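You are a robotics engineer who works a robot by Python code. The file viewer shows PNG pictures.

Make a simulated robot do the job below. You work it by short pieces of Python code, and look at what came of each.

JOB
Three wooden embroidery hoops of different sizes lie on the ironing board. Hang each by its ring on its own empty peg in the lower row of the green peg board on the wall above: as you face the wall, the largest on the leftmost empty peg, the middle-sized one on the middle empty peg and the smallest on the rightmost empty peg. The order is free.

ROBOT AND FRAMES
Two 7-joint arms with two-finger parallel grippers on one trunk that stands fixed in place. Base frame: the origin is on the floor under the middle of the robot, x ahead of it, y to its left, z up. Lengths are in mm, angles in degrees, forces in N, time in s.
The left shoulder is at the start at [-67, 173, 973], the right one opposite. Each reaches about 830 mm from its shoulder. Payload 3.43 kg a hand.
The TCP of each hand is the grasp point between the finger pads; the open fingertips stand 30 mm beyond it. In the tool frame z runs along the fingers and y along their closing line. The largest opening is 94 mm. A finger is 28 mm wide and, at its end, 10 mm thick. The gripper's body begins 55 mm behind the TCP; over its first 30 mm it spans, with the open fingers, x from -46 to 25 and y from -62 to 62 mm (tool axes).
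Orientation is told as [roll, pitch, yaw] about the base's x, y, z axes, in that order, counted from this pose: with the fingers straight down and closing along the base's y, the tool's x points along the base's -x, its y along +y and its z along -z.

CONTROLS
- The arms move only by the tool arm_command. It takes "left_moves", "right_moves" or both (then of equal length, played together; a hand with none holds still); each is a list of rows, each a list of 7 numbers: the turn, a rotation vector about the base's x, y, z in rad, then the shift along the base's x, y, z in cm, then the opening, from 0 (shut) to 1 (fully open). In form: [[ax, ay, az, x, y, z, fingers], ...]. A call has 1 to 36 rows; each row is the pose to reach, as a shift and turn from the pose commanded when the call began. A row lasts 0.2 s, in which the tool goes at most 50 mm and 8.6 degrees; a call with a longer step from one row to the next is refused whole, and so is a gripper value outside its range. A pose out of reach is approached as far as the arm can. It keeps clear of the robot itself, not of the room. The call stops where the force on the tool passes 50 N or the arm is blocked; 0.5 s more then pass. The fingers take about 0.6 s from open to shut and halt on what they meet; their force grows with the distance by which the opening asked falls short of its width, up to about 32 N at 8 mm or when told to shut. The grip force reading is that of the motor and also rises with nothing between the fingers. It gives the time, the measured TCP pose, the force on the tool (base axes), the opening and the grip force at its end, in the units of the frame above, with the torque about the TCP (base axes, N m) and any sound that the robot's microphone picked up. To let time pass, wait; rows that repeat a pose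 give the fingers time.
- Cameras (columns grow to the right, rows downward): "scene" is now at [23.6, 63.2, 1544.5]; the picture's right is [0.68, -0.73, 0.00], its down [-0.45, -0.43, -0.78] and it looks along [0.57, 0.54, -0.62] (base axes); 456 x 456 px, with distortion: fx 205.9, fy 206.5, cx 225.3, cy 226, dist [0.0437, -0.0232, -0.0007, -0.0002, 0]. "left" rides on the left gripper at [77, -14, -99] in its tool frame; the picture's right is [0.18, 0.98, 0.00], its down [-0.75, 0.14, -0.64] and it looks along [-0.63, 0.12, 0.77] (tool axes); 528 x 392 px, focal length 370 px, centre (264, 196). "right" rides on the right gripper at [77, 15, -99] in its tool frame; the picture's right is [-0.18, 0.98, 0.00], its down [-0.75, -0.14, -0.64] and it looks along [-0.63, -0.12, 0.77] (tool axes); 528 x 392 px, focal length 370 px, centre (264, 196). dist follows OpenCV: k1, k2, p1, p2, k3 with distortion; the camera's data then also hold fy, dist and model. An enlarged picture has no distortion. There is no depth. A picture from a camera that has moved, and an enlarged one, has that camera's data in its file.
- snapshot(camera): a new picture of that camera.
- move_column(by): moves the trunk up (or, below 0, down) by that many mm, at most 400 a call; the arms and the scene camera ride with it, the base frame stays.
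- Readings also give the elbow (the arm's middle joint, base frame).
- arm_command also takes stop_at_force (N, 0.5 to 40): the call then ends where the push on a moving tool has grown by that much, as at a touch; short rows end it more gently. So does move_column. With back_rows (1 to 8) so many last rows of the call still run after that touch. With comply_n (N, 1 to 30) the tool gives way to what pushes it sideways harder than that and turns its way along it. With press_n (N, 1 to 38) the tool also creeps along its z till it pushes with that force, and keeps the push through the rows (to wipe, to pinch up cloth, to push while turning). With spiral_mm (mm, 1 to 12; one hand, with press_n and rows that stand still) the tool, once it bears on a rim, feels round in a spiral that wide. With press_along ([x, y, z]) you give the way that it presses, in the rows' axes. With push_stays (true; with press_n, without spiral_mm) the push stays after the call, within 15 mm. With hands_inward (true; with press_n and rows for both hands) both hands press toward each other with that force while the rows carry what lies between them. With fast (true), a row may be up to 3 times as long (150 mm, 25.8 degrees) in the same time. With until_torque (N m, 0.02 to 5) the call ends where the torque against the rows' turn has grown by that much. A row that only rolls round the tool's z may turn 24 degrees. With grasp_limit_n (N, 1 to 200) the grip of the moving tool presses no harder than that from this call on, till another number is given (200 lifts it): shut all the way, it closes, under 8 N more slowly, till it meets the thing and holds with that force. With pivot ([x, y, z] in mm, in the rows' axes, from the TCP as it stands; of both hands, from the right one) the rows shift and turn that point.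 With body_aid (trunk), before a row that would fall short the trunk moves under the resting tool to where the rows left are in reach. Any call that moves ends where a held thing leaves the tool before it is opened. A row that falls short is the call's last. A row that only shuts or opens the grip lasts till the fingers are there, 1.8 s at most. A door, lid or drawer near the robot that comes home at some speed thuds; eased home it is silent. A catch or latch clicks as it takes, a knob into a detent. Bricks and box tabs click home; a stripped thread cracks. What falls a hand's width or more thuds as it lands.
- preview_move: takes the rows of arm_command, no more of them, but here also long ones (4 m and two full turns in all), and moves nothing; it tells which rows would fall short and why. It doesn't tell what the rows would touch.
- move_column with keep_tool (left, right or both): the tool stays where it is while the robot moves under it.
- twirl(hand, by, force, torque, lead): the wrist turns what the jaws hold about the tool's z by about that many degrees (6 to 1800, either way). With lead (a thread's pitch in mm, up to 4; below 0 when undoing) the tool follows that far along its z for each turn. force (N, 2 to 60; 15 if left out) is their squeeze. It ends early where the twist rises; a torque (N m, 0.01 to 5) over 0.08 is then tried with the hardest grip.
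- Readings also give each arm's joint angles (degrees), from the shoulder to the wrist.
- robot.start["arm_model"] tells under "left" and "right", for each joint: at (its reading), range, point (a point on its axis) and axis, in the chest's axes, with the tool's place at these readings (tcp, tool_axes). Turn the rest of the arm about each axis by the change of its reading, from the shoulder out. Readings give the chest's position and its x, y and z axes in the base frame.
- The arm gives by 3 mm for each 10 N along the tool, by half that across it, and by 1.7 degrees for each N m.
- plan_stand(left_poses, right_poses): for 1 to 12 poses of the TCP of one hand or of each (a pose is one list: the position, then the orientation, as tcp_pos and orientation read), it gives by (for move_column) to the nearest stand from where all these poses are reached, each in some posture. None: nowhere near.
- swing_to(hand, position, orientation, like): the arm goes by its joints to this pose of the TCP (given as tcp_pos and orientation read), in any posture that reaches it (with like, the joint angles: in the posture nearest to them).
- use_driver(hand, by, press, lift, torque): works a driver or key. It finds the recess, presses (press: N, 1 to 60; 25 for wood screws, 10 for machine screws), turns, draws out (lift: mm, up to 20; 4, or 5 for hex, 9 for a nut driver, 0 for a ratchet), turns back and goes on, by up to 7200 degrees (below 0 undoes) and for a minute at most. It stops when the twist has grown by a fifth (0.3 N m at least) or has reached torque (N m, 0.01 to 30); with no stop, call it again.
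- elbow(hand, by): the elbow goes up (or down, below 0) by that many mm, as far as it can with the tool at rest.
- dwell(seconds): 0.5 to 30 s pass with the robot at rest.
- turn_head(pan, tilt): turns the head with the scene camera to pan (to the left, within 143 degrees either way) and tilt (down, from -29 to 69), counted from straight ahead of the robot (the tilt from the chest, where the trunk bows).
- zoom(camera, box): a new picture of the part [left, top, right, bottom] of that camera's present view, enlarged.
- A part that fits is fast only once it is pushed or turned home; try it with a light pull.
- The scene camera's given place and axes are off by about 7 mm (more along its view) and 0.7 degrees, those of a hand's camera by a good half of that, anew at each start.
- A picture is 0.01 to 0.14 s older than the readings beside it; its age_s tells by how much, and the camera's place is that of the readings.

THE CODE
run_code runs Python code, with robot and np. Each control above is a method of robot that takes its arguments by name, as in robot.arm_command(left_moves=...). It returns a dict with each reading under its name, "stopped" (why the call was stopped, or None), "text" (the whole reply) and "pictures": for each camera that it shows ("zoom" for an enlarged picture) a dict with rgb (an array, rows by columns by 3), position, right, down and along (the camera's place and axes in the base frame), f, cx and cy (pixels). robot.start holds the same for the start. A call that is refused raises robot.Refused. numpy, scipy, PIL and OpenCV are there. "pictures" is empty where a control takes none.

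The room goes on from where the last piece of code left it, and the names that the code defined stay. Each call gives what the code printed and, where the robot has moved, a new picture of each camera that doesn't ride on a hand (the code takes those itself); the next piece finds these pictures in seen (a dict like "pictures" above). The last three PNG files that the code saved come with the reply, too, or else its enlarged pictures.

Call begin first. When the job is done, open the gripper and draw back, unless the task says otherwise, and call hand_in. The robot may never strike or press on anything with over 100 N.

Request:
begin()

```text
The code runs in /workdir/runs/start0.
time_s: 0.0
left_tcp_pos: [296.3, 172.7, 1199.9]
left_orientation: [0.1, -0.1, 0.1]
left_ft_force: [-1.1, -0.4, -0.2]
left_torque: [-0.01, 0.01, -0.01]
left_width: 93.8
left_grasp_force: 0.1
left_joint angles: [-27.3, 5.9, 3.1, 63.1, -24.0, 111.2, 20.0]
left_elbow: [41.2, 250.1, 1267.5]
right_tcp_pos: [286.2, -173.4, 1200.8]
right_orientation: [0.0, 0.0, 0.0]
right_ft_force: [0.5, -0.6, 0.1]
right_torque: [0.01, 0.0, 0.02]
right_width: 93.9
right_grasp_force: 0.0
right_joint angles: [15.1, 5.6, 52.3, 66.3, -28.3, 112.3, 25.1]
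right_elbow: [38.5, -271.0, 1264.6]
trunk travel left (down, up): [-252.0, 84.0]
chest position: [-96.9, -0.0, 977.2]
chest axes: [[0.9867, 0.0, -0.1624], [0.0, 1.0, 0.0], [0.1624, 0.0, 0.9867]]
head pan, tilt: [43.2, 38.6]
at 0 s; pictures: scene
```

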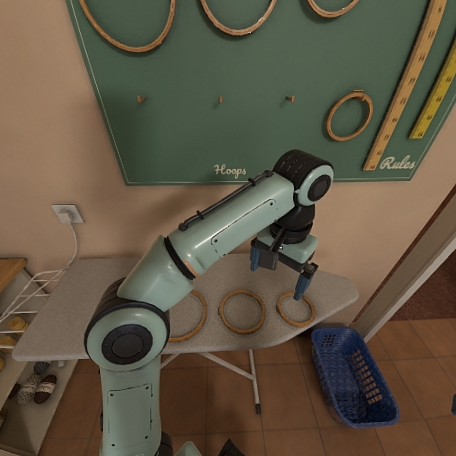

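```python
import json
from PIL import Image
print(robot.start.keys())
print(robot.start['arm_model'])
def save(p,name,scale=1):
    im=Image.fromarray(p['rgb'].astype(np.uint8))
    if scale!=1: im=im.resize((int(im.width*scale),int(im.height*scale)),Image.LANCZOS)
    im.save(name)
s=robot.snapshot(camera='scene'); p=s['pictures']['scene']
print({k:v for k,v in p.items() if k!='rgb'})
save(p,'scene.png',2)
s=robot.snapshot(camera='left'); p=s['pictures']['left']; save(p,'l.png',1.5)
print({k:v for k,v in p.items() if k!='rgb'})
s=robot.snapshot(camera='right'); p=s['pictures']['right']; save(p,'r.png',1.5)
```

```text
dict_keys(['stopped', 'text', 'time_s', 'left_tcp_pos', 'left_orientation', 'left_ft_force', 'left_torque', 'left_width', 'left_grasp_force', 'left_joint angles', 'left_elbow', 'right_tcp_pos', 'right_orientation', 'right_ft_force', 'right_torque', 'right_width', 'right_grasp_force', 'right_joint angles', 'right_elbow', 'trunk travel left (down, up)', 'chest position', 'chest axes', 'head pan, tilt', 'pictures', 'arm_model'])
{'left': {'at': [-27.34, 5.94, 3.1, 63.05, -23.98, 111.16, 20.03], 'range': [[-129.0, 129.0], [-84.0, 118.0], [-147.0, 147.0], [2.0, 147.0], [-164.0, 164.0], [-115.0, 115.0], [-172.0, 172.0]], 'point': [[30.0, 119.2, -148.5], [30.0, 173.4, 0.0], [38.9, 202.1, 92.0], [90.1, 250.9, 309.2], [155.9, 238.1, 385.5], [319.0, 173.4, 486.4], [330.4, 173.4, 417.3]], 'axis': [[0.0, 0.3429, 0.9394], [0.4593, 0.8344, -0.3046], [-0.0919, -0.2964, -0.9506], [0.5064, 0.8081, -0.3009], [-0.8059, 0.3195, -0.4984], [0.3381, 0.9395, 0.0555], [-0.1624, 0.0001, 0.9867]], 'slides': [False, False, False, False, False, False, False], 'tcp': [352.3, 173.4, 284.1], 'tool_axes': [[-0.9867, 0.0001, -0.1624], [0.0001, 1.0, -0.0001], [0.1624, -0.0001, -0.9867]]},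 'right': {'at': [15.14, 5.64, 52.31, 66.25, -28.27, 112.29, 25.13], 'range': [[-129.0, 129.0], [-84.0, 118.0], [-147.0, 147.0], [2.0, 147.0], [-164.0, 164.0], [-115.0, 115.0], [-172.0, 172.0]], 'point': [[30.0, -119.2, -148.5], [30.0, -173.4, 0.0], [39.2, -208.8, 89.6], [88.8, -270.3, 303.9], [153.4, -253.3, 380.5], [308.2, -174.0, 483.9], [319.6, -173.9, 414.9]], 'axis': [[0.0, 0.3429, -0.9394], [0.2612, 0.9068, 0.331], [0.0949, -0.3654, 0.926], [-0.6004, 0.721, 0.346], [0.7651, 0.3918, 0.5111], [-0.4185, 0.9057, -0.068], [0.1628, 0.0012, -0.9867]], 'slides': [False, False, False, False, False, False, False], 'tcp': [341.5, -173.8, 281.7], 'tool_axes': [[-0.9867, 0.0008, -0.1628], [0.0006, 1.0, 0.0013], [0.1628, 0.0012, -0.9867]]}}
{'position': array([  23.6,   63.2, 1544.5]), 'right': array([ 0.6845, -0.729 ,  0.    ]), 'down': array([-0.4545, -0.4268, -0.7818]), 'along': array([ 0.57  ,  0.5352, -0.6235]), 'f': 205.9, 'cx': 225.3, 'cy': 226.0, 'fy': 206.5, 'dist': array([ 0.0437, -0.0232, -0.0007, -0.0002,  0.    ]), 'model': 'radial', 'age_s': 0.05}
{'position': array([ 221.1,  159. , 1301. ]), 'right': array([-1.842e-01,  9.829e-01,  8.000e-04]), 'down': array([0.7544, 0.1408, 0.6411]), 'along': array([ 0.6299,  0.1187, -0.7675]), 'f': 370.1, 'cx': 264.0, 'cy': 196.0, 'age_s': 0.039}
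at 0 s; pictures: scene.png, l.png, r.png
```

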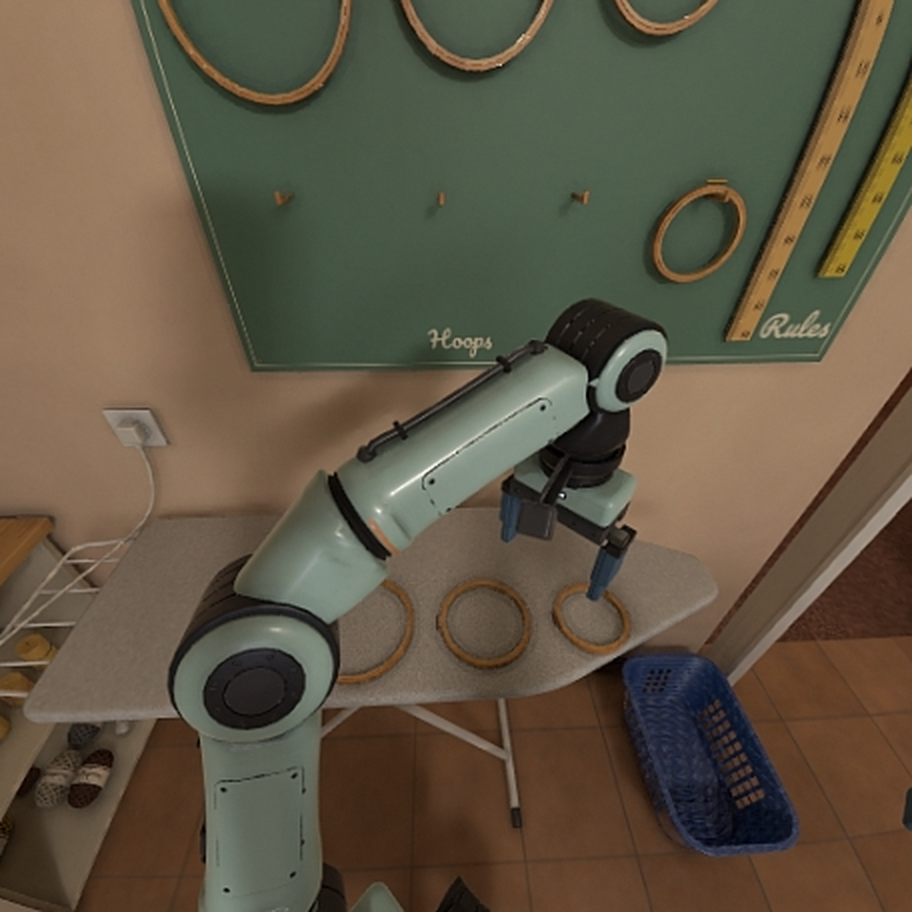

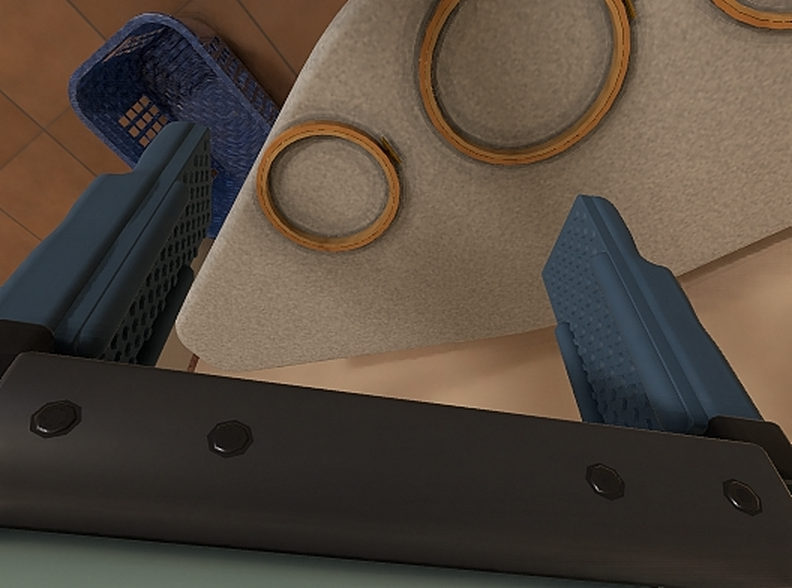

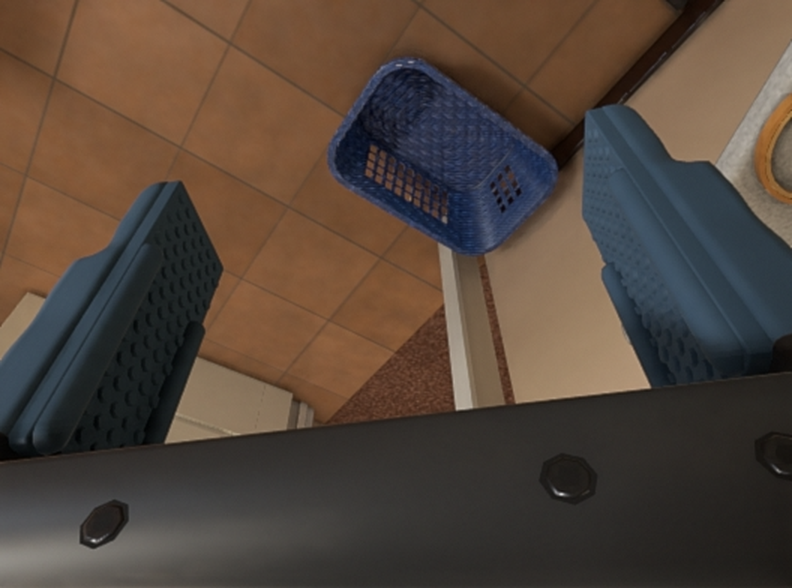

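```python
import cv2
from scipy.spatial.transform import Rotation as Rot
np.set_printoptions(precision=2,suppress=True,linewidth=160)
def ray(p,u,v):
    fx=p['f']; fy=p.get('fy',fx)
    if 'dist' in p and p['dist'] is not None and np.any(p['dist']):
        K=np.array([[fx,0,p['cx']],[0,fy,p['cy']],[0,0,1]])
        x,y=cv2.undistortPoints(np.array([[[u,v]]],float),K,np.array(p['dist'],float))[0,0]
    else:
        x=(u-p['cx'])/fx;y=(v-p['cy'])/fy
    d=np.array(p['along'])+x*np.array(p['right'])+y*np.array(p['down'])
    return np.array(p['position'],float),d/np.linalg.norm(d)
def proj(p,X):
    X=np.atleast_2d(X)-np.array(p['position'])
    z=X@np.array(p['along']);x=X@np.array(p['right'])/z;y=X@np.array(p['down'])/z
    if 'dist' in p and p['dist'] is not None:
        k1,k2,p1,p2,k3=p['dist'];r2=x*x+y*y;f=1+k1*r2+k2*r2*r2+k3*r2**3
        x,y=x*f+2*p1*x*y+p2*(r2+2*x*x),y*f+p1*(r2+2*y*y)+2*p2*x*y
    return np.stack([p['cx']+p['f']*x,p['cy']+p.get('fy',p['f'])*y],-1)
def tri(rays):
    A=np.zeros((3,3));b=np.zeros(3)
    for o,d in rays:
        M=np.eye(3)-np.outer(d,d);A+=M;b+=M@o
    X=np.linalg.solve(A,b)
    return X,[float(np.linalg.norm(np.cross(X-o,d))) for o,d in rays]
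def hitz(p,u,v,z):
    o,d=ray(p,u,v);return o+d*(z-o[2])/d[2]
def hitplane(p,u,v,P,n):
    o,d=ray(p,u,v);return o+d*((P-o)@n)/(d@n)
def snap(c): return robot.snapshot(camera=c)['pictures'][c]
def zoom(c,box): return robot.zoom(camera=c,box=[int(b) for b in box])['pictures']['zoom']
S0=snap('scene');L0=snap('left');R0=snap('right')
print(tri([ray(S0,296,309),ray(L0,219,124)]))
print(tri([ray(S0,242,311),ray(L0,350,40)]))
Z1=zoom('scene',[120,40,320,160]);save(Z1,'z1.png')
Z2=zoom('scene',[150,250,350,370]);save(Z2,'z2.png')
Z3=zoom('scene',[305,70,395,160]);save(Z3,'z3.png')
print({k:(v if k!='rgb' else v.shape) for k,v in Z1.items()})
```

```text
(array([451.99, 145.22, 897.14]), [2.0625585792016428, 2.0625585792015175])
(array([327.04, 271.97, 892.72]), [0.2597241826337365, 0.2597241826337112])
{'position': array([  23.6,   63.2, 1544.5]), 'right': array([ 0.68, -0.73,  0.  ]), 'down': array([-0.45, -0.43, -0.78]), 'along': array([ 0.57,  0.54, -0.62]), 'f': 475.3, 'cx': 239.7, 'cy': 512.3, 'age_s': 0.05, 'rgb': (456, 456, 3)}
at 0 s; pictures: z1.png, z2.png, z3.png
```

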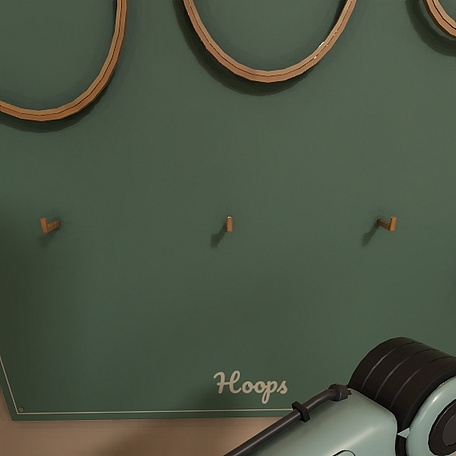

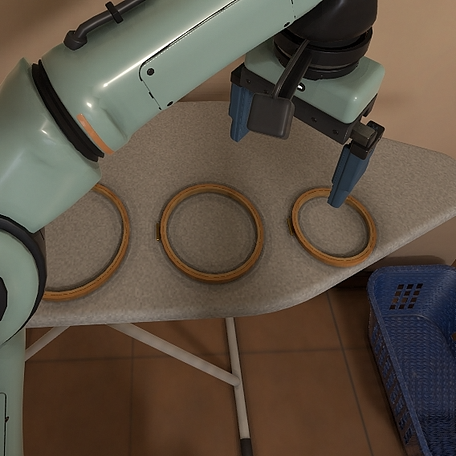

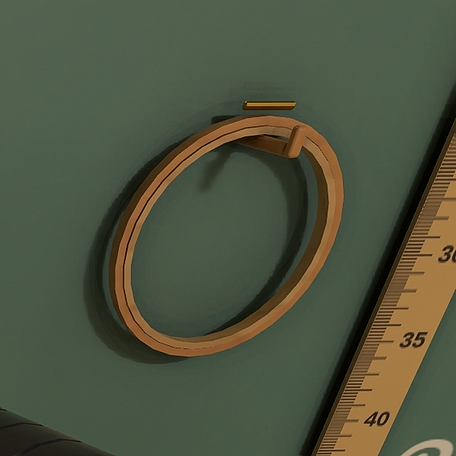

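```python
a=np.radians(44.0); n=np.array([np.cos(a),np.sin(a),0]); t=np.array([np.sin(a),-np.cos(a),0]); ez=np.array([0,0,1.])
def W(X): X=np.array(X); return np.array([X@t,X@n,X[...,2]]).T
def B(T,N,Z): return T*t+N*n+Z*ez
for uv in [(80,258),(150,257),(240,254),(300,263),(357,295),(12,355),(170,355),(240,350)]:
    print(uv,W(hitz(S0,*uv,882)))
print('floor',W(hitz(S0,352,325,0)))
print('hoops',W([452,145,895]),W([327,272,893]))
print('sh',W([-67,173,973]),W([-67,-173,973]),'tcp',W([296,173,1200]),W([286,-173,1200]))
# board bottom edge direction
o,d1=ray(S0,126,185);o,d2=ray(S0,410,180.5)
m=np.cross(d1,d2);e=np.cross(m,ez);e/=np.linalg.norm(e);print(e,np.degrees(np.arctan2(e[1],e[0])))
for N in (600,620,640,660):
    print(N,[W(hitplane(S0,*uv,N*n,n)) for uv in [(144,99),(220,98),(286,98),(126,185),(410,180.5)]])
```

```text
(80, 258) [-639.51  681.71  882.  ]
(150, 257) [-345.67  681.83  882.  ]
(240, 254) [ 44.61 693.31 882.  ]
(300, 263) [292.28 638.99 882.  ]
(357, 295) [450.7 487.7 882. ]
(12, 355) [-637.23  307.61  882.  ]
(170, 355) [-184.37  301.43  882.  ]
(240, 350) [ 17.48 311.02 882.  ]
floor [923.51 806.52   0.  ]
hoops [209.68 425.87 895.  ] [ 31.49 424.17 893.  ]
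sh [-170.99   71.98  973.  ] [  77.9  -168.37  973.  ] tcp [  81.17  333.1  1200.  ] [ 323.12   85.56 1200.  ]
[-0.71  0.71  0.  ] 134.9327198532495
600 [array([-201.26,  600.  , 1474.48]), array([ -33.25,  600.  , 1476.93]), array([ 113.65,  600.  , 1476.2 ]), array([-303.99,  600.  , 1266.31]), array([ 503.15,  600.  , 1273.03])]
620 [array([-207.65,  620.  , 1471.88]), array([ -33.41,  620.  , 1474.42]), array([ 118.95,  620.  , 1473.66]), array([-314.19,  620.  , 1255.98]), array([ 522.89,  620.  , 1262.96])]
640 [array([-214.04,  640.  , 1469.28]), array([ -33.56,  640.  , 1471.92]), array([ 124.24,  640.  , 1471.13]), array([-324.39,  640.  , 1245.66]), array([ 542.64,  640.  , 1252.89])]
660 [array([-220.43,  660.  , 1466.69]), array([ -33.72,  660.  , 1469.41]), array([ 129.54,  660.  , 1468.6 ]), array([-334.59,  660.  , 1235.34]), array([ 562.38,  660.  , 1242.82])]
at 0 s; pictures: none, as the robot has not moved
```

```python
a=np.radians(45.0); n=np.array([np.cos(a),np.sin(a),0]); t=np.array([np.sin(a),-np.cos(a),0])
ZP0=[zoom('scene',[u-20,79,u+20,119]) for u in (142,220,289)]
r=robot.move_column(by=80);print(r['text'])
S1=snap('scene');save(S1,'scene.png',2)
im=np.hstack([z['rgb'] for z in ZP0]);Image.fromarray(im).save('z.png')
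```

```text
time_s: 1.7
left_tcp_pos: [294.2, 172.4, 1281.2]
left_orientation: [0.1, -0.3, 0.0]
left_ft_force: [-0.7, 0.5, -0.5]
left_torque: [0.03, -0.04, -0.03]
left_width: 93.8
left_grasp_force: 0.0
left_joint angles: [-23.8, 1.4, 4.7, 75.7, -20.9, 107.6, 22.2]
left_elbow: [35.9, 264.5, 1361.7]
right_tcp_pos: [283.0, -174.8, 1280.6]
right_orientation: [0.2, -0.3, -0.1]
right_ft_force: [0.0, -0.2, 0.4]
right_torque: [0.03, -0.03, -0.02]
right_width: 93.9
right_grasp_force: 0.1
right_joint angles: [-0.3, -0.7, 28.4, 78.2, -20.2, 107.2, 22.7]
right_elbow: [26.7, -266.9, 1363.8]
trunk travel left (down, up): [-332.0, 4.0]
chest position: [-54.5, 0.7, 1059.5]
chest axes: [[0.9973, 0.0, -0.0734], [0.0, 1.0, 0.0], [0.0734, 0.0, 0.9973]]
head pan, tilt: [43.2, 38.6]
at 2 s; pictures: scene, scene.png, z.png
```

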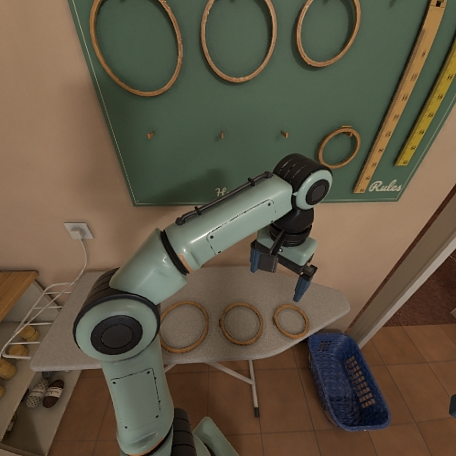

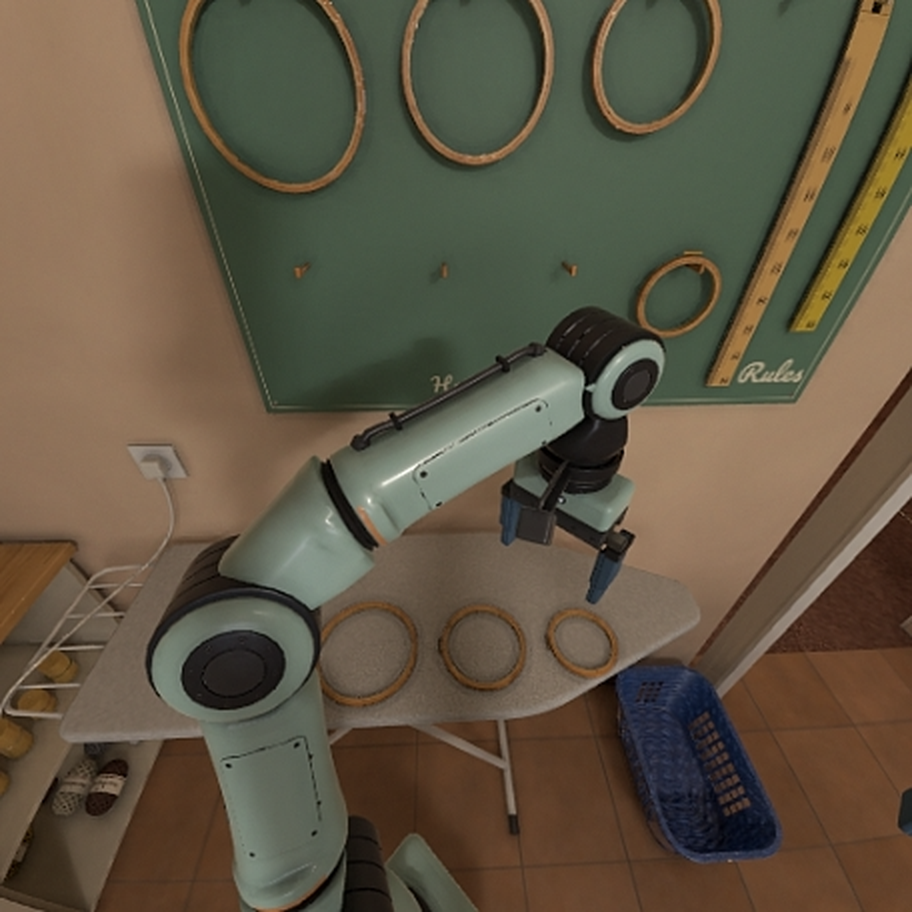

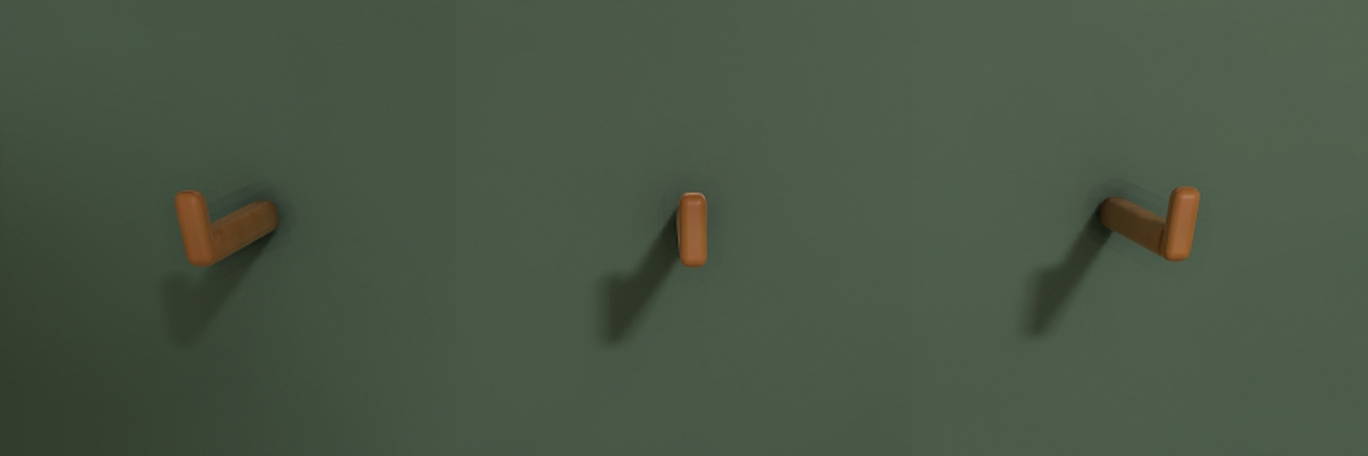

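```python
ZP1=[zoom('scene',[u-20,115,u+20,155]) for u in (151,222,285)]
im=np.hstack([z['rgb'] for z in ZP1]);Image.fromarray(im).save('z.png')
print({k:v for k,v in S1.items() if k!='rgb'})
for u0,u1 in [((126,185),(134,206)),((410,180.5),(398,201))]:
    X,e=tri([ray(S0,*u0),ray(S1,*u1)]);print(W(X),e)
ZH=zoom('scene',[150,270,320,380]);save(ZH,'zh.png',2)
```

```text
{'position': array([  19.3,   63.1, 1629.3]), 'right': array([ 0.68, -0.73,  0.  ]), 'down': array([-0.45, -0.43, -0.78]), 'along': array([ 0.57,  0.54, -0.62]), 'f': 205.9, 'cx': 225.3, 'cy': 226.0, 'fy': 206.5, 'dist': array([ 0.04, -0.02, -0.  , -0.  ,  0.  ]), 'model': 'radial', 'age_s': 0.023}
[-343.56  707.27 1214.03] [0.23988587424286276, 0.23988587424293845]
[ 658.5   732.25 1200.54] [0.4870015043378721, 0.4870015043378877]
at 2 s; pictures: z.png, zh.png
```

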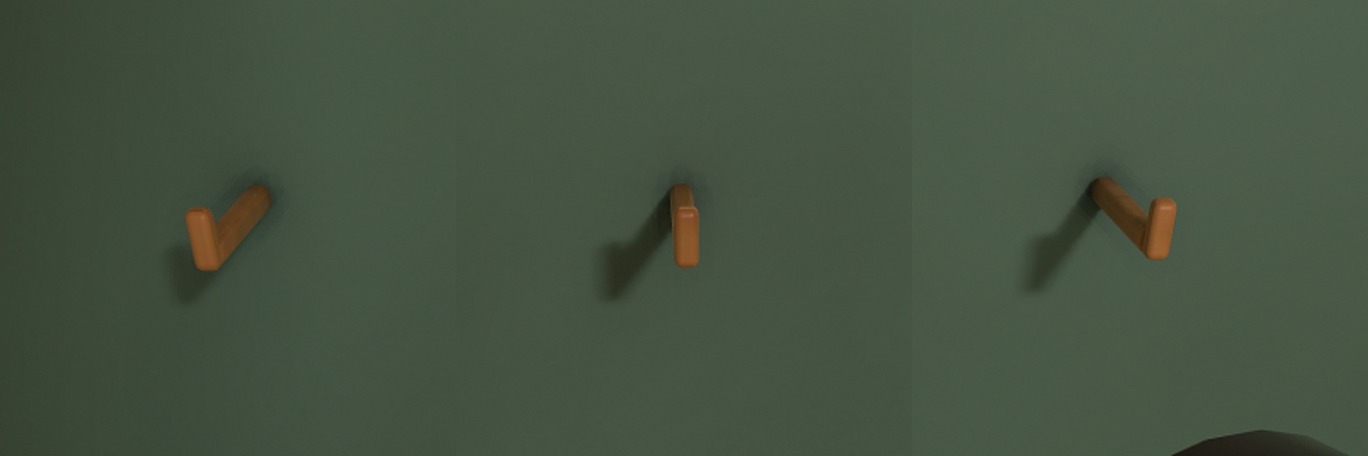

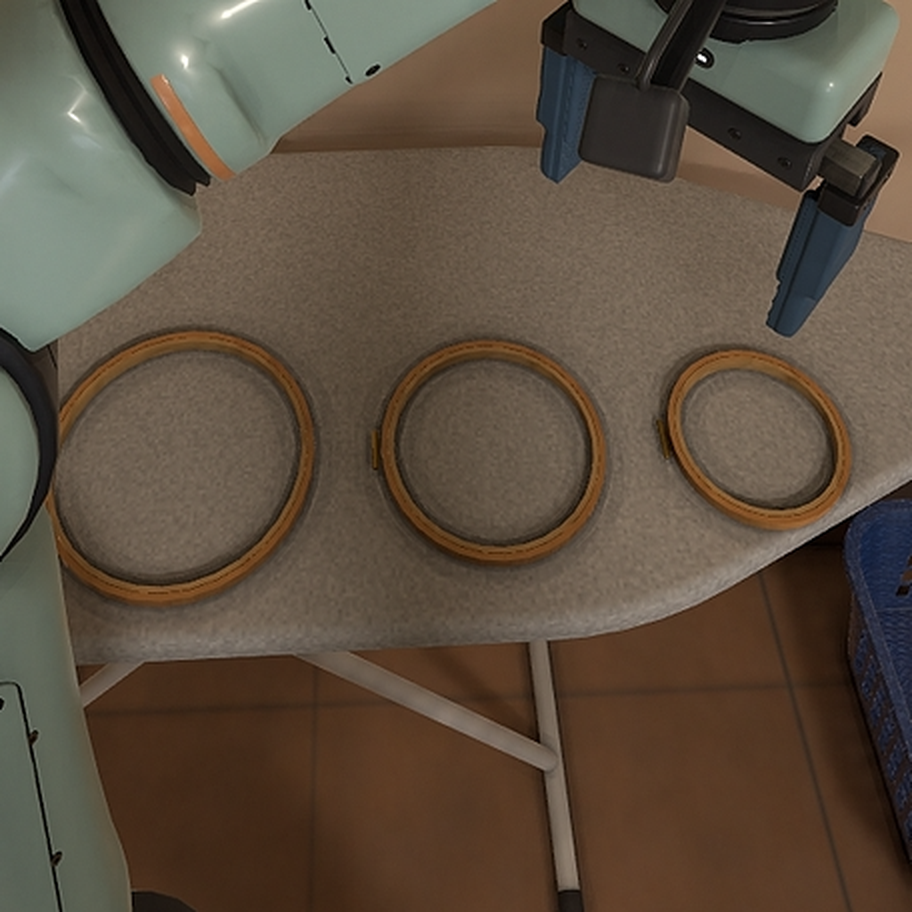

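```python
tip0=[(189,193),(693-456,196),(1186-912,189)];tip1=[(199,211),(687-456,210),(1164-912,201)]
bot0=[(201,264),(694-456,265),(1177-912,259)];bot1=[(207,269),(687-456,265),(1157-912,258)]
bas0=[(267,215),None,(1111-912,211)];bas1=[(261,197),(682-456,195),(1101-912,189)]
for i in range(3):
    for nm,A,Bq in (('tip',tip0,tip1),('bot',bot0,bot1),('base',bas0,bas1)):
        if A[i] is None: continue
        X,e=tri([ray(ZP0[i],*A[i]),ray(ZP1[i],*Bq[i])]);print(i,nm,W(X),np.array(e))
R_home=np.array([[-1,0,0],[0,1,0],[0,0,-1.]])
def ori2R(o): return Rot.from_euler('xyz',o,degrees=True).as_matrix()@R_home
def R2ori(R): return Rot.from_matrix(R@R_home.T).as_euler('xyz',degrees=True)
def Rxz(x,z):
    z=z/np.linalg.norm(z);x=x-z*(x@z);x/=np.linalg.norm(x);return np.stack([x,np.cross(z,x),z],1)
Rdown=Rxz(-n,-ez);Rwall=Rxz(-ez,n)
print(R2ori(Rdown),R2ori(Rwall))
print(robot.plan_stand(left_poses=[list(B(200,650,1400))+list(R2ori(Rwall))]))
```

```text
0 tip [-219.53  660.69 1473.31] [0.14 0.14]
0 bot [-220.51  660.83 1460.09] [0.27 0.27]
0 base [-220.3   716.3  1462.22] [0.14 0.14]
1 tip [ -20.27  660.11 1473.15] [0.01 0.01]
1 bot [ -20.27  662.24 1459.89] [0.07 0.07]
2 tip [ 158.98  662.36 1472.93] [0.06 0.06]
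2 bot [ 159.72  662.43 1459.65] [0.04 0.04]
2 base [ 158.58  716.24 1462.09] [0.08 0.08]
solution.py:74: UserWarning: Gimbal lock detected. Setting third angle to zero since it is not possible to uniquely determine all angles.
[ 0.  0. 45.] [ 45. -90.   0.]
{'stopped': None, 'text': 'by: 0.0', 'by': 0.0, 'pictures': {}}
at 2 s; pictures: scene
```

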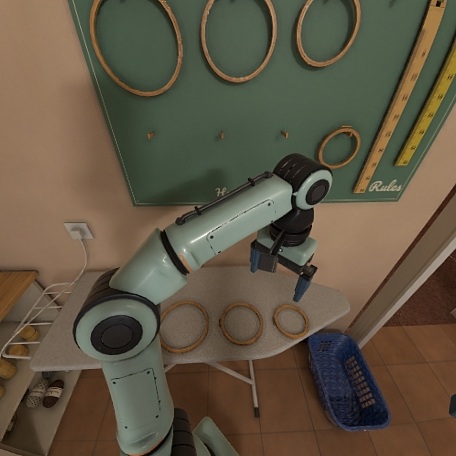

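```python
import warnings; warnings.filterwarnings('ignore')
last=r
G=1.0
def pose(rr=None):
    rr=rr or last
    return np.array(rr['left_tcp_pos'],float),ori2R(rr['left_orientation'])
def mkrows(P,R,g=None,step=25,astep=6,hold=0,P0=None,R0=None,minrows=1):
    if P0 is None: P0,R0=pose()
    if g is None: g=G
    d=np.array(P)-P0; rv=Rot.from_matrix(R@R0.T).as_rotvec()
    N=int(max(minrows,np.ceil(np.linalg.norm(d)/step),np.ceil(np.degrees(np.linalg.norm(rv))/astep)))
    rows=[[*(rv*k/N),*(d*k/N/10),g] for k in range(1,N+1)]
    rows+= [rows[-1]]*hold
    return [[float(x) for x in r_] for r_ in rows]
def show(rr=None):
    rr=rr or last
    P,R=pose(rr)
    f=np.array(rr['left_ft_force'])
    print('stop',rr['stopped'],'| TNZ',W(P),'x',W(R[:,0]),'z',W(R[:,2]),'| F',W(f),'tq',W(rr['left_torque']),'w',rr['left_width'],'gf',rr['left_grasp_force'],'| q',rr['left_joint angles'],'elb',W(rr['left_elbow']))
    for k in rr:
        if 'sound' in k: print(k,rr[k])
def go(P,R,g=None,step=25,astep=6,hold=0,minrows=1,**kw):
    global last,G
    if g is not None: G=g
    rows=mkrows(P,R,G,step,astep,hold,minrows=minrows)
    last=robot.arm_command(left_moves=rows,**kw);show();return last
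def rel(d,g=None,step=10,hold=0,**kw):
    global last,G
    if g is not None: G=g
    d=np.array(d,float);N=max(1,int(np.ceil(np.linalg.norm(d)/step)))
    rows=[[0,0,0,*map(float,d*k/N/10),G] for k in range(1,N+1)];rows+=[rows[-1]]*hold
    last=robot.arm_command(left_moves=rows,**kw);show();return last
def prev(way):
    P0,R0=pose();rows=[]
    for P,R in way:
        rows.append([*map(float,Rot.from_matrix(R@R0.T).as_rotvec()),*map(float,(P-P0)/10),G])
    print(robot.preview_move(left_moves=rows)['text'])
# circle fits from the scene zoom
def circ(p,uvs,z):
    X=np.array([W(hitz(p,u,v,z)) for u,v in uvs])[:,:2]
    A=np.c_[2*X,np.ones(len(X))];s=np.linalg.lstsq(A,(X**2).sum(1),rcond=None)[0]
    rr=np.sqrt(s[2]+s[0]**2+s[1]**2);return s[:2],rr,np.linalg.norm(X-s[:2],axis=1)-rr
print(circ(ZH,np.array([(190,337),(308,440),(160,592),(52,500),(100,375)])/2,893))
print(circ(ZH,np.array([(490,346),(599,450),(500,553),(388,450)])/2,893))
print(circ(ZH,np.array([(740,354),(843,450),(785,519),(674,410)])/2,893))
Rhang=Rxz(-t,n)
prev([(B(200,430,1100),Rdown),(B(265,425,915),Rdown),(B(265,425,1100),Rdown),(B(159,520,1350),Rhang),(B(159,660,1380),Rhang)])
prev([(B(100,430,1100),Rdown),(B(100,425,915),Rdown),(B(100,425,1100),Rdown),(B(-20,520,1330),Rhang),(B(-20,660,1350),Rhang)])
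prev([(B(-70,430,1100),Rdown),(B(-70,425,915),Rdown),(B(-70,425,1100),Rdown),(B(-220,520,1300),Rhang),(B(-220,660,1320),Rhang)])
```

```text
(array([-167.88,  427.46]), np.float64(85.100070378975), array([-0.12, -0.3 ,  0.61, -0.88,  0.68]))
(array([ 41.19, 428.18]), np.float64(70.66548623152234), array([-0.14,  0.15, -0.16,  0.14]))
(array([221.03, 429.72]), np.float64(56.47573232665822), array([ 0.76, -0.79,  0.74, -0.73]))
every row is in reach
every row is in reach
every row is in reach
at 2 s; pictures: scene
```

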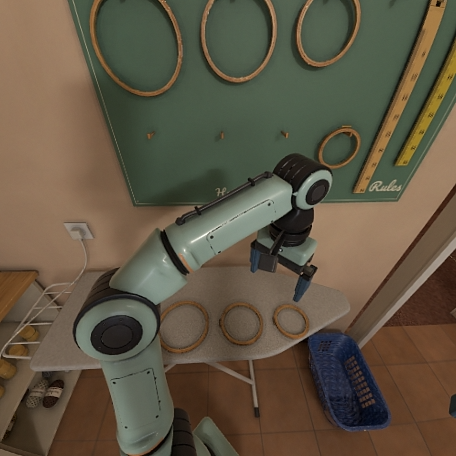

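```python
go(B(215,400,1080),Rdown,1.0)
LA=snap('left');save(LA,'la.png',2)
go(B(270,420,1010),Rdown,1.0)
LB=snap('left');save(LB,'lb.png',2)
```

```text
stop None | TNZ [ 216.94  400.36 1080.5 ] x [-0.   -1.    0.01] z [ 0.   -0.01 -1.  ] | F [ 0.92 -0.07  0.7 ] tq [-0.01  0.01  0.01] w 93.8 gf 0.0 | q [-18.6, 24.3, -3.6, 81.7, -19.1, 75.9, 64.3] elb [ -48.51  264.74 1325.9 ]
stop None | TNZ [ 269.69  421.86 1007.9 ] x [ 0.01 -1.   -0.  ] z [-0.01  0.   -1.  ] | F [-0.21  0.07  0.  ] tq [ 0.01 -0.04 -0.02] w 93.8 gf 0.0 | q [-15.4, 37.8, -1.5, 73.4, -20.9, 70.9, 65.9] elb [  10.96  290.55 1278.8 ]
at 5 s; pictures: scene, la.png, lb.png
```

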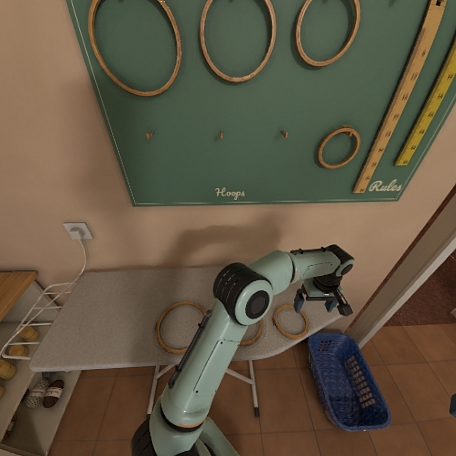

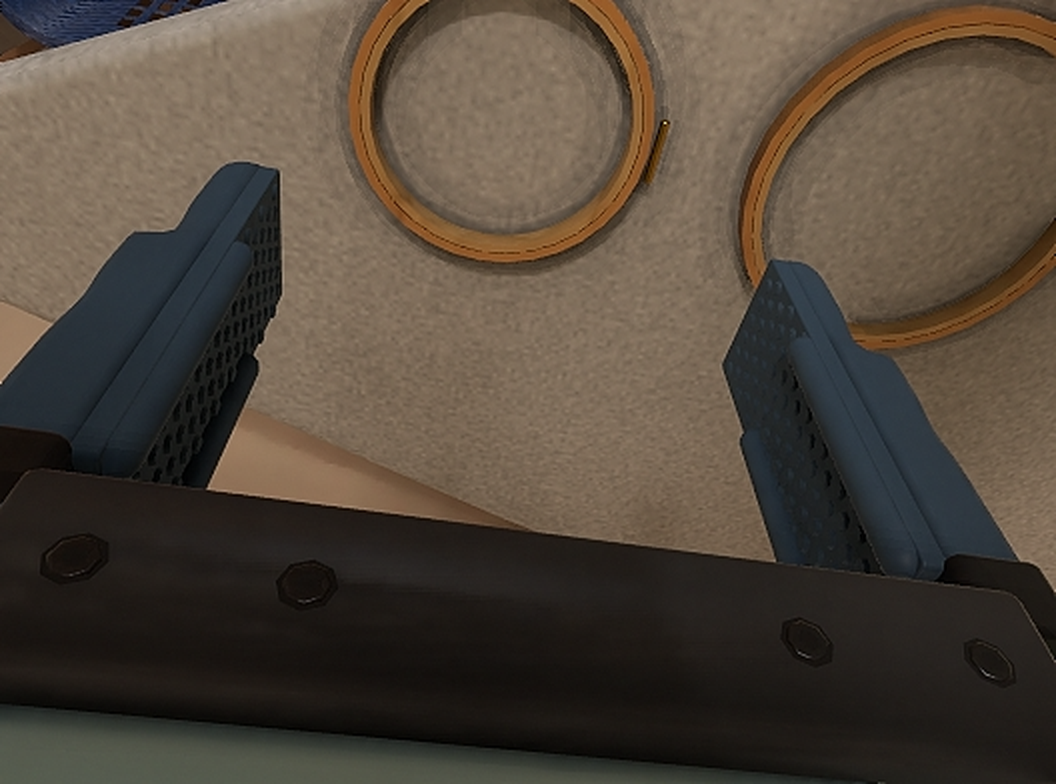

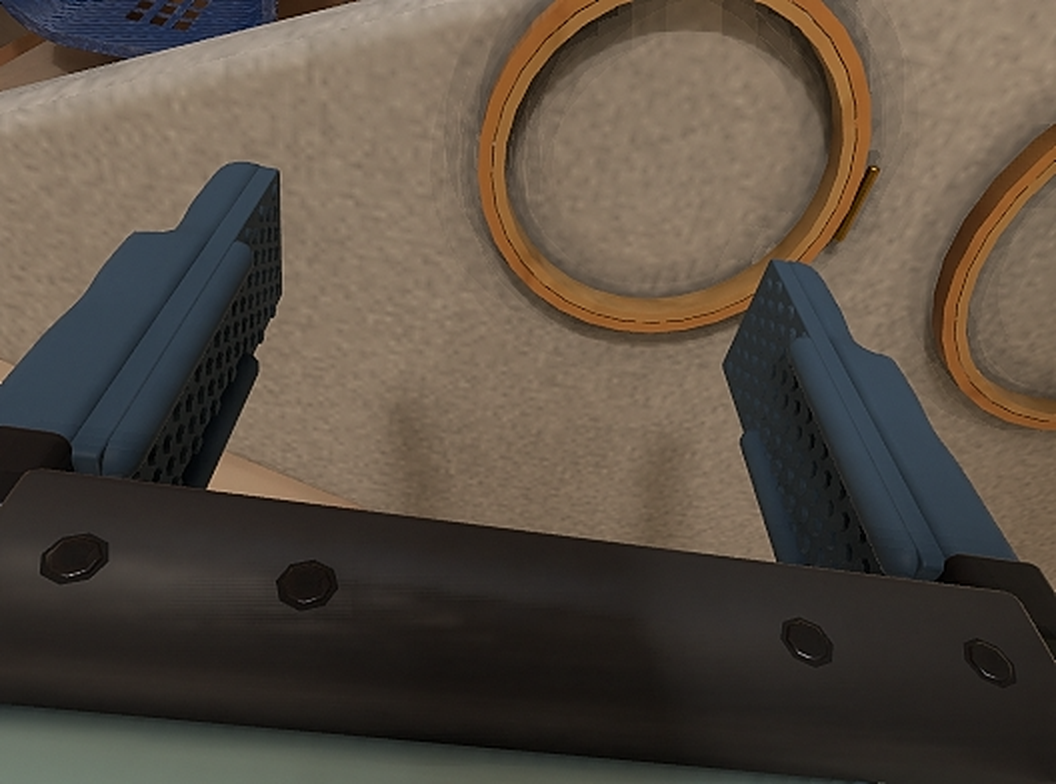

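```python
from scipy.optimize import least_squares
from scipy.ndimage import map_coordinates, gaussian_filter
def ringpts(C,r,Rm=None,k=120):
    th=np.linspace(0,2*np.pi,k,endpoint=False)
    e1,e2=(t,n) if Rm is None else Rm
    return C+r*(np.outer(np.cos(th),e1)+np.outer(np.sin(th),e2))
def overlay(p,sets,name,sc=2):
    im=cv2.resize(p['rgb'].astype(np.uint8),None,fx=sc,fy=sc,interpolation=cv2.INTER_CUBIC).copy()
    cols=[(0,255,255),(255,0,255),(255,255,0),(0,255,0),(255,0,0)]
    for i,X in enumerate(sets):
        for u,v in proj(p,X):
            if abs(u)<5000 and abs(v)<5000: cv2.circle(im,(int(round(u*sc)),int(round(v*sc))),1,cols[i%5],-1)
    Image.fromarray(im).save(name)
obs=[(LA,np.array([(361,100),(508,254),(645,100),(400,203),(610,203)])/2),(LB,np.array([(491,160),(645,322),(856,115),(540,275),(815,240),(520,50)])/2)]
def res(x):
    out=[]
    for p,uv in obs:
        for u,v in uv: out.append(np.linalg.norm(W(hitz(p,u,v,x[2]))[:2]-x[:2])-x[3])
    return out
s=least_squares(res,[220,430,893,56]);print(s.x,s.fun)
C=B(*s.x[:3]);rr=s.x[3]
overlay(LA,[ringpts(C,rr-5),ringpts(C,rr+5)],'la.png');overlay(LB,[ringpts(C,rr-5),ringpts(C,rr+5)],'lb.png')
z=zoom('left',[230,0,460,180]);save(z,'z.png',2)
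```

```text
[223.58 431.29 888.24  56.18] [-0.85  0.68 -0.19 -1.31 -0.9  -0.27  1.62 -0.73 -0.73  0.65  2.01]
at 5 s; pictures: la.png, lb.png, z.png
```

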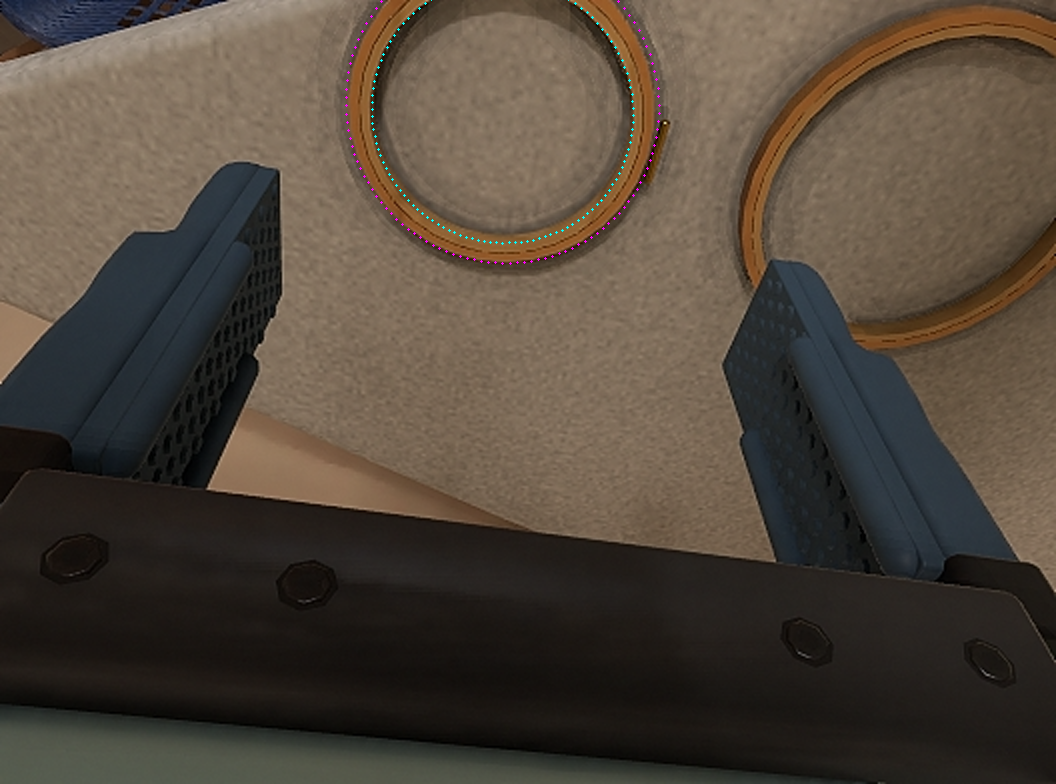

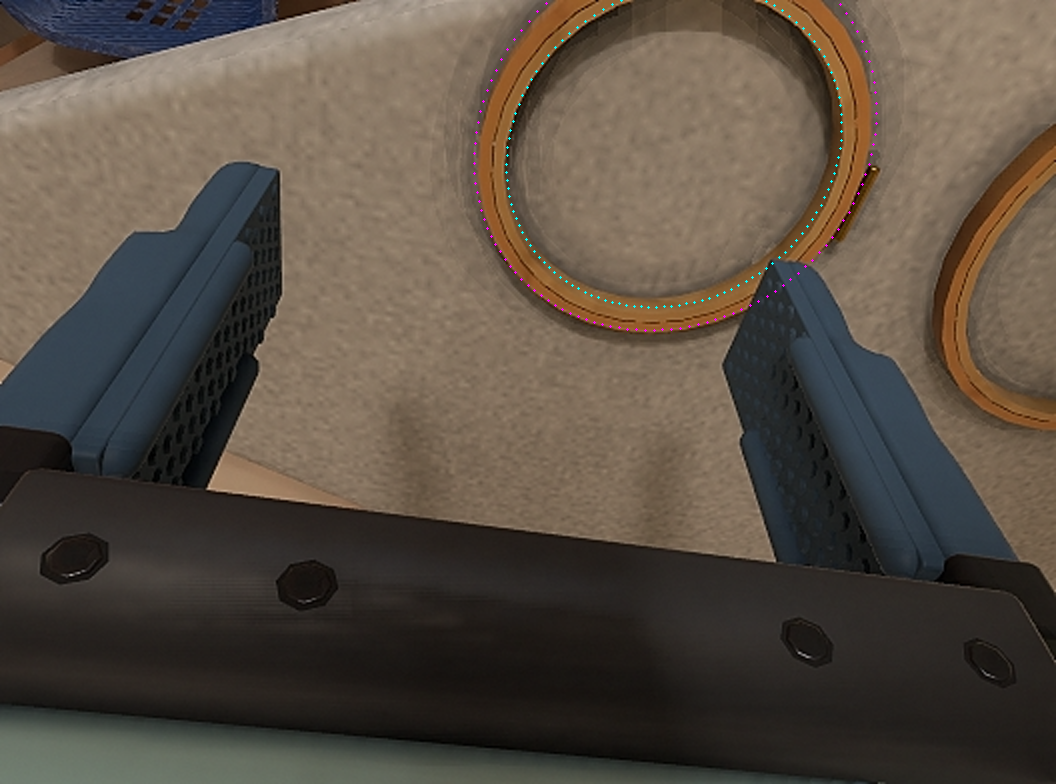

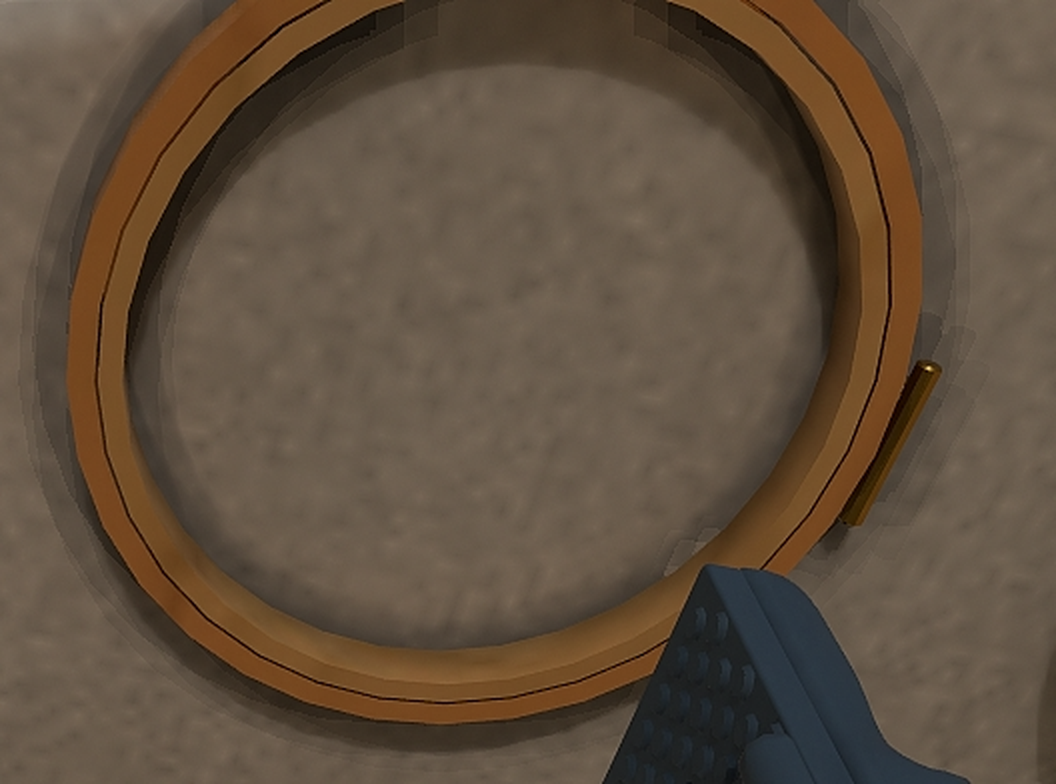

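```python
def seam(p,C,r,Rm=None,span=5,k=90):
    e1,e2=(t,n) if Rm is None else Rm
    img=p['rgb'].astype(float);H,Wd=img.shape[:2];out=[]
    ds=np.arange(-span-3,span+3.01,0.1)
    for th in np.linspace(0,2*np.pi,k,endpoint=False):
        e=np.cos(th)*e1+np.sin(th)*e2
        uv=proj(p,C+np.outer(r+ds,e))
        if uv.min()<1 or uv[:,0].max()>Wd-2 or uv[:,1].max()>H-2: continue
        c=np.stack([map_coordinates(img[...,j],[uv[:,1]-.5,uv[:,0]-.5],order=3 if Wd<0 else 1) for j in range(3)],1)
        Rr=c[:,0];org=(c[:,0]-c[:,2])/(c.sum(1)+1)
        m=15;sc=np.full(len(ds),-1.)
        for i in range(30,len(ds)-30):
            if min(org[i-m],org[i+m],org[i-25],org[i+25])>0.28: sc[i]=min(Rr[i-m],Rr[i+m])-Rr[i]
        i=sc.argmax()
        if sc[i]>12: out.append(uv[i])
    return np.array(out)
def fit(obs,x0,fixz=None):
    def res(x):
        out=[]
        for p,uv in obs:
            for u,v in uv: out.append(np.linalg.norm(W(hitz(p,u,v,x[2] if fixz is None else fixz))[:2]-x[:2])-x[3])
        return out
    s=least_squares(res,x0,loss='soft_l1',f_scale=0.4);return s.x,np.std(s.fun),len(s.fun)
ZB=z
obs=[(p,seam(p,C,rr)) for p in (LA,ZB)]
print([len(o[1]) for o in obs]);print(fit(obs,s.x))
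for o in obs:
    for zz in (885,890,895): print(zz,fit([o],s.x,zz))
go(B(60,380,1080),Rdown,1.0)
LC=zoom('left',[0,0,528,392]);save(LC,'lc.png',2)
go(B(-150,370,1100),Rdown,1.0)
LD=zoom('left',[0,0,528,392]);save(LD,'ld.png',2)
```

```text
[61, 63]
(array([223.83, 431.62, 891.52,  55.01]), np.float64(0.34983881366569897), 124)
885 (array([223.59, 433.45, 888.24,  56.21]), np.float64(0.16184711799554147), 61)
890 (array([223.73, 431.64, 887.42,  55.26]), np.float64(0.1591046471914806), 61)
895 (array([223.88, 429.83, 888.56,  54.31]), np.float64(0.15636223996859175), 61)
885 (array([222.  , 434.6 , 888.72,  56.71]), np.float64(0.10794516891340167), 63)
890 (array([223.43, 432.63, 887.25,  55.44]), np.float64(0.10553422958230546), 63)
895 (array([224.86, 430.67, 888.25,  54.18]), np.float64(0.10312343518175872), 63)
stop None | TNZ [  58.9   380.78 1080.9 ] x [-0. -1. -0.] z [ 0.  0. -1.] | F [-0.14  0.85  0.5 ] tq [ 0.01 -0.03  0.03] w 93.8 gf 0.0 | q [-11.4, -1.7, -4.7, 111.7, -22.2, 69.2, 58.5] elb [-183.14  215.81 1360.  ]
stop None | TNZ [-148.56  368.61 1099.4 ] x [-0. -1.  0.] z [ 0.01 -0.   -1.  ] | F [-0.42 -0.    0.3 ] tq [-0.    0.03  0.01] w 93.8 gf 0.0 | q [-2.2, -29.8, -19.1, 122.5, -27.8, 77.3, 32.9] elb [-299.32  110.95 1339.9 ]
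at 10 s; pictures: scene, lc.png, ld.png
```

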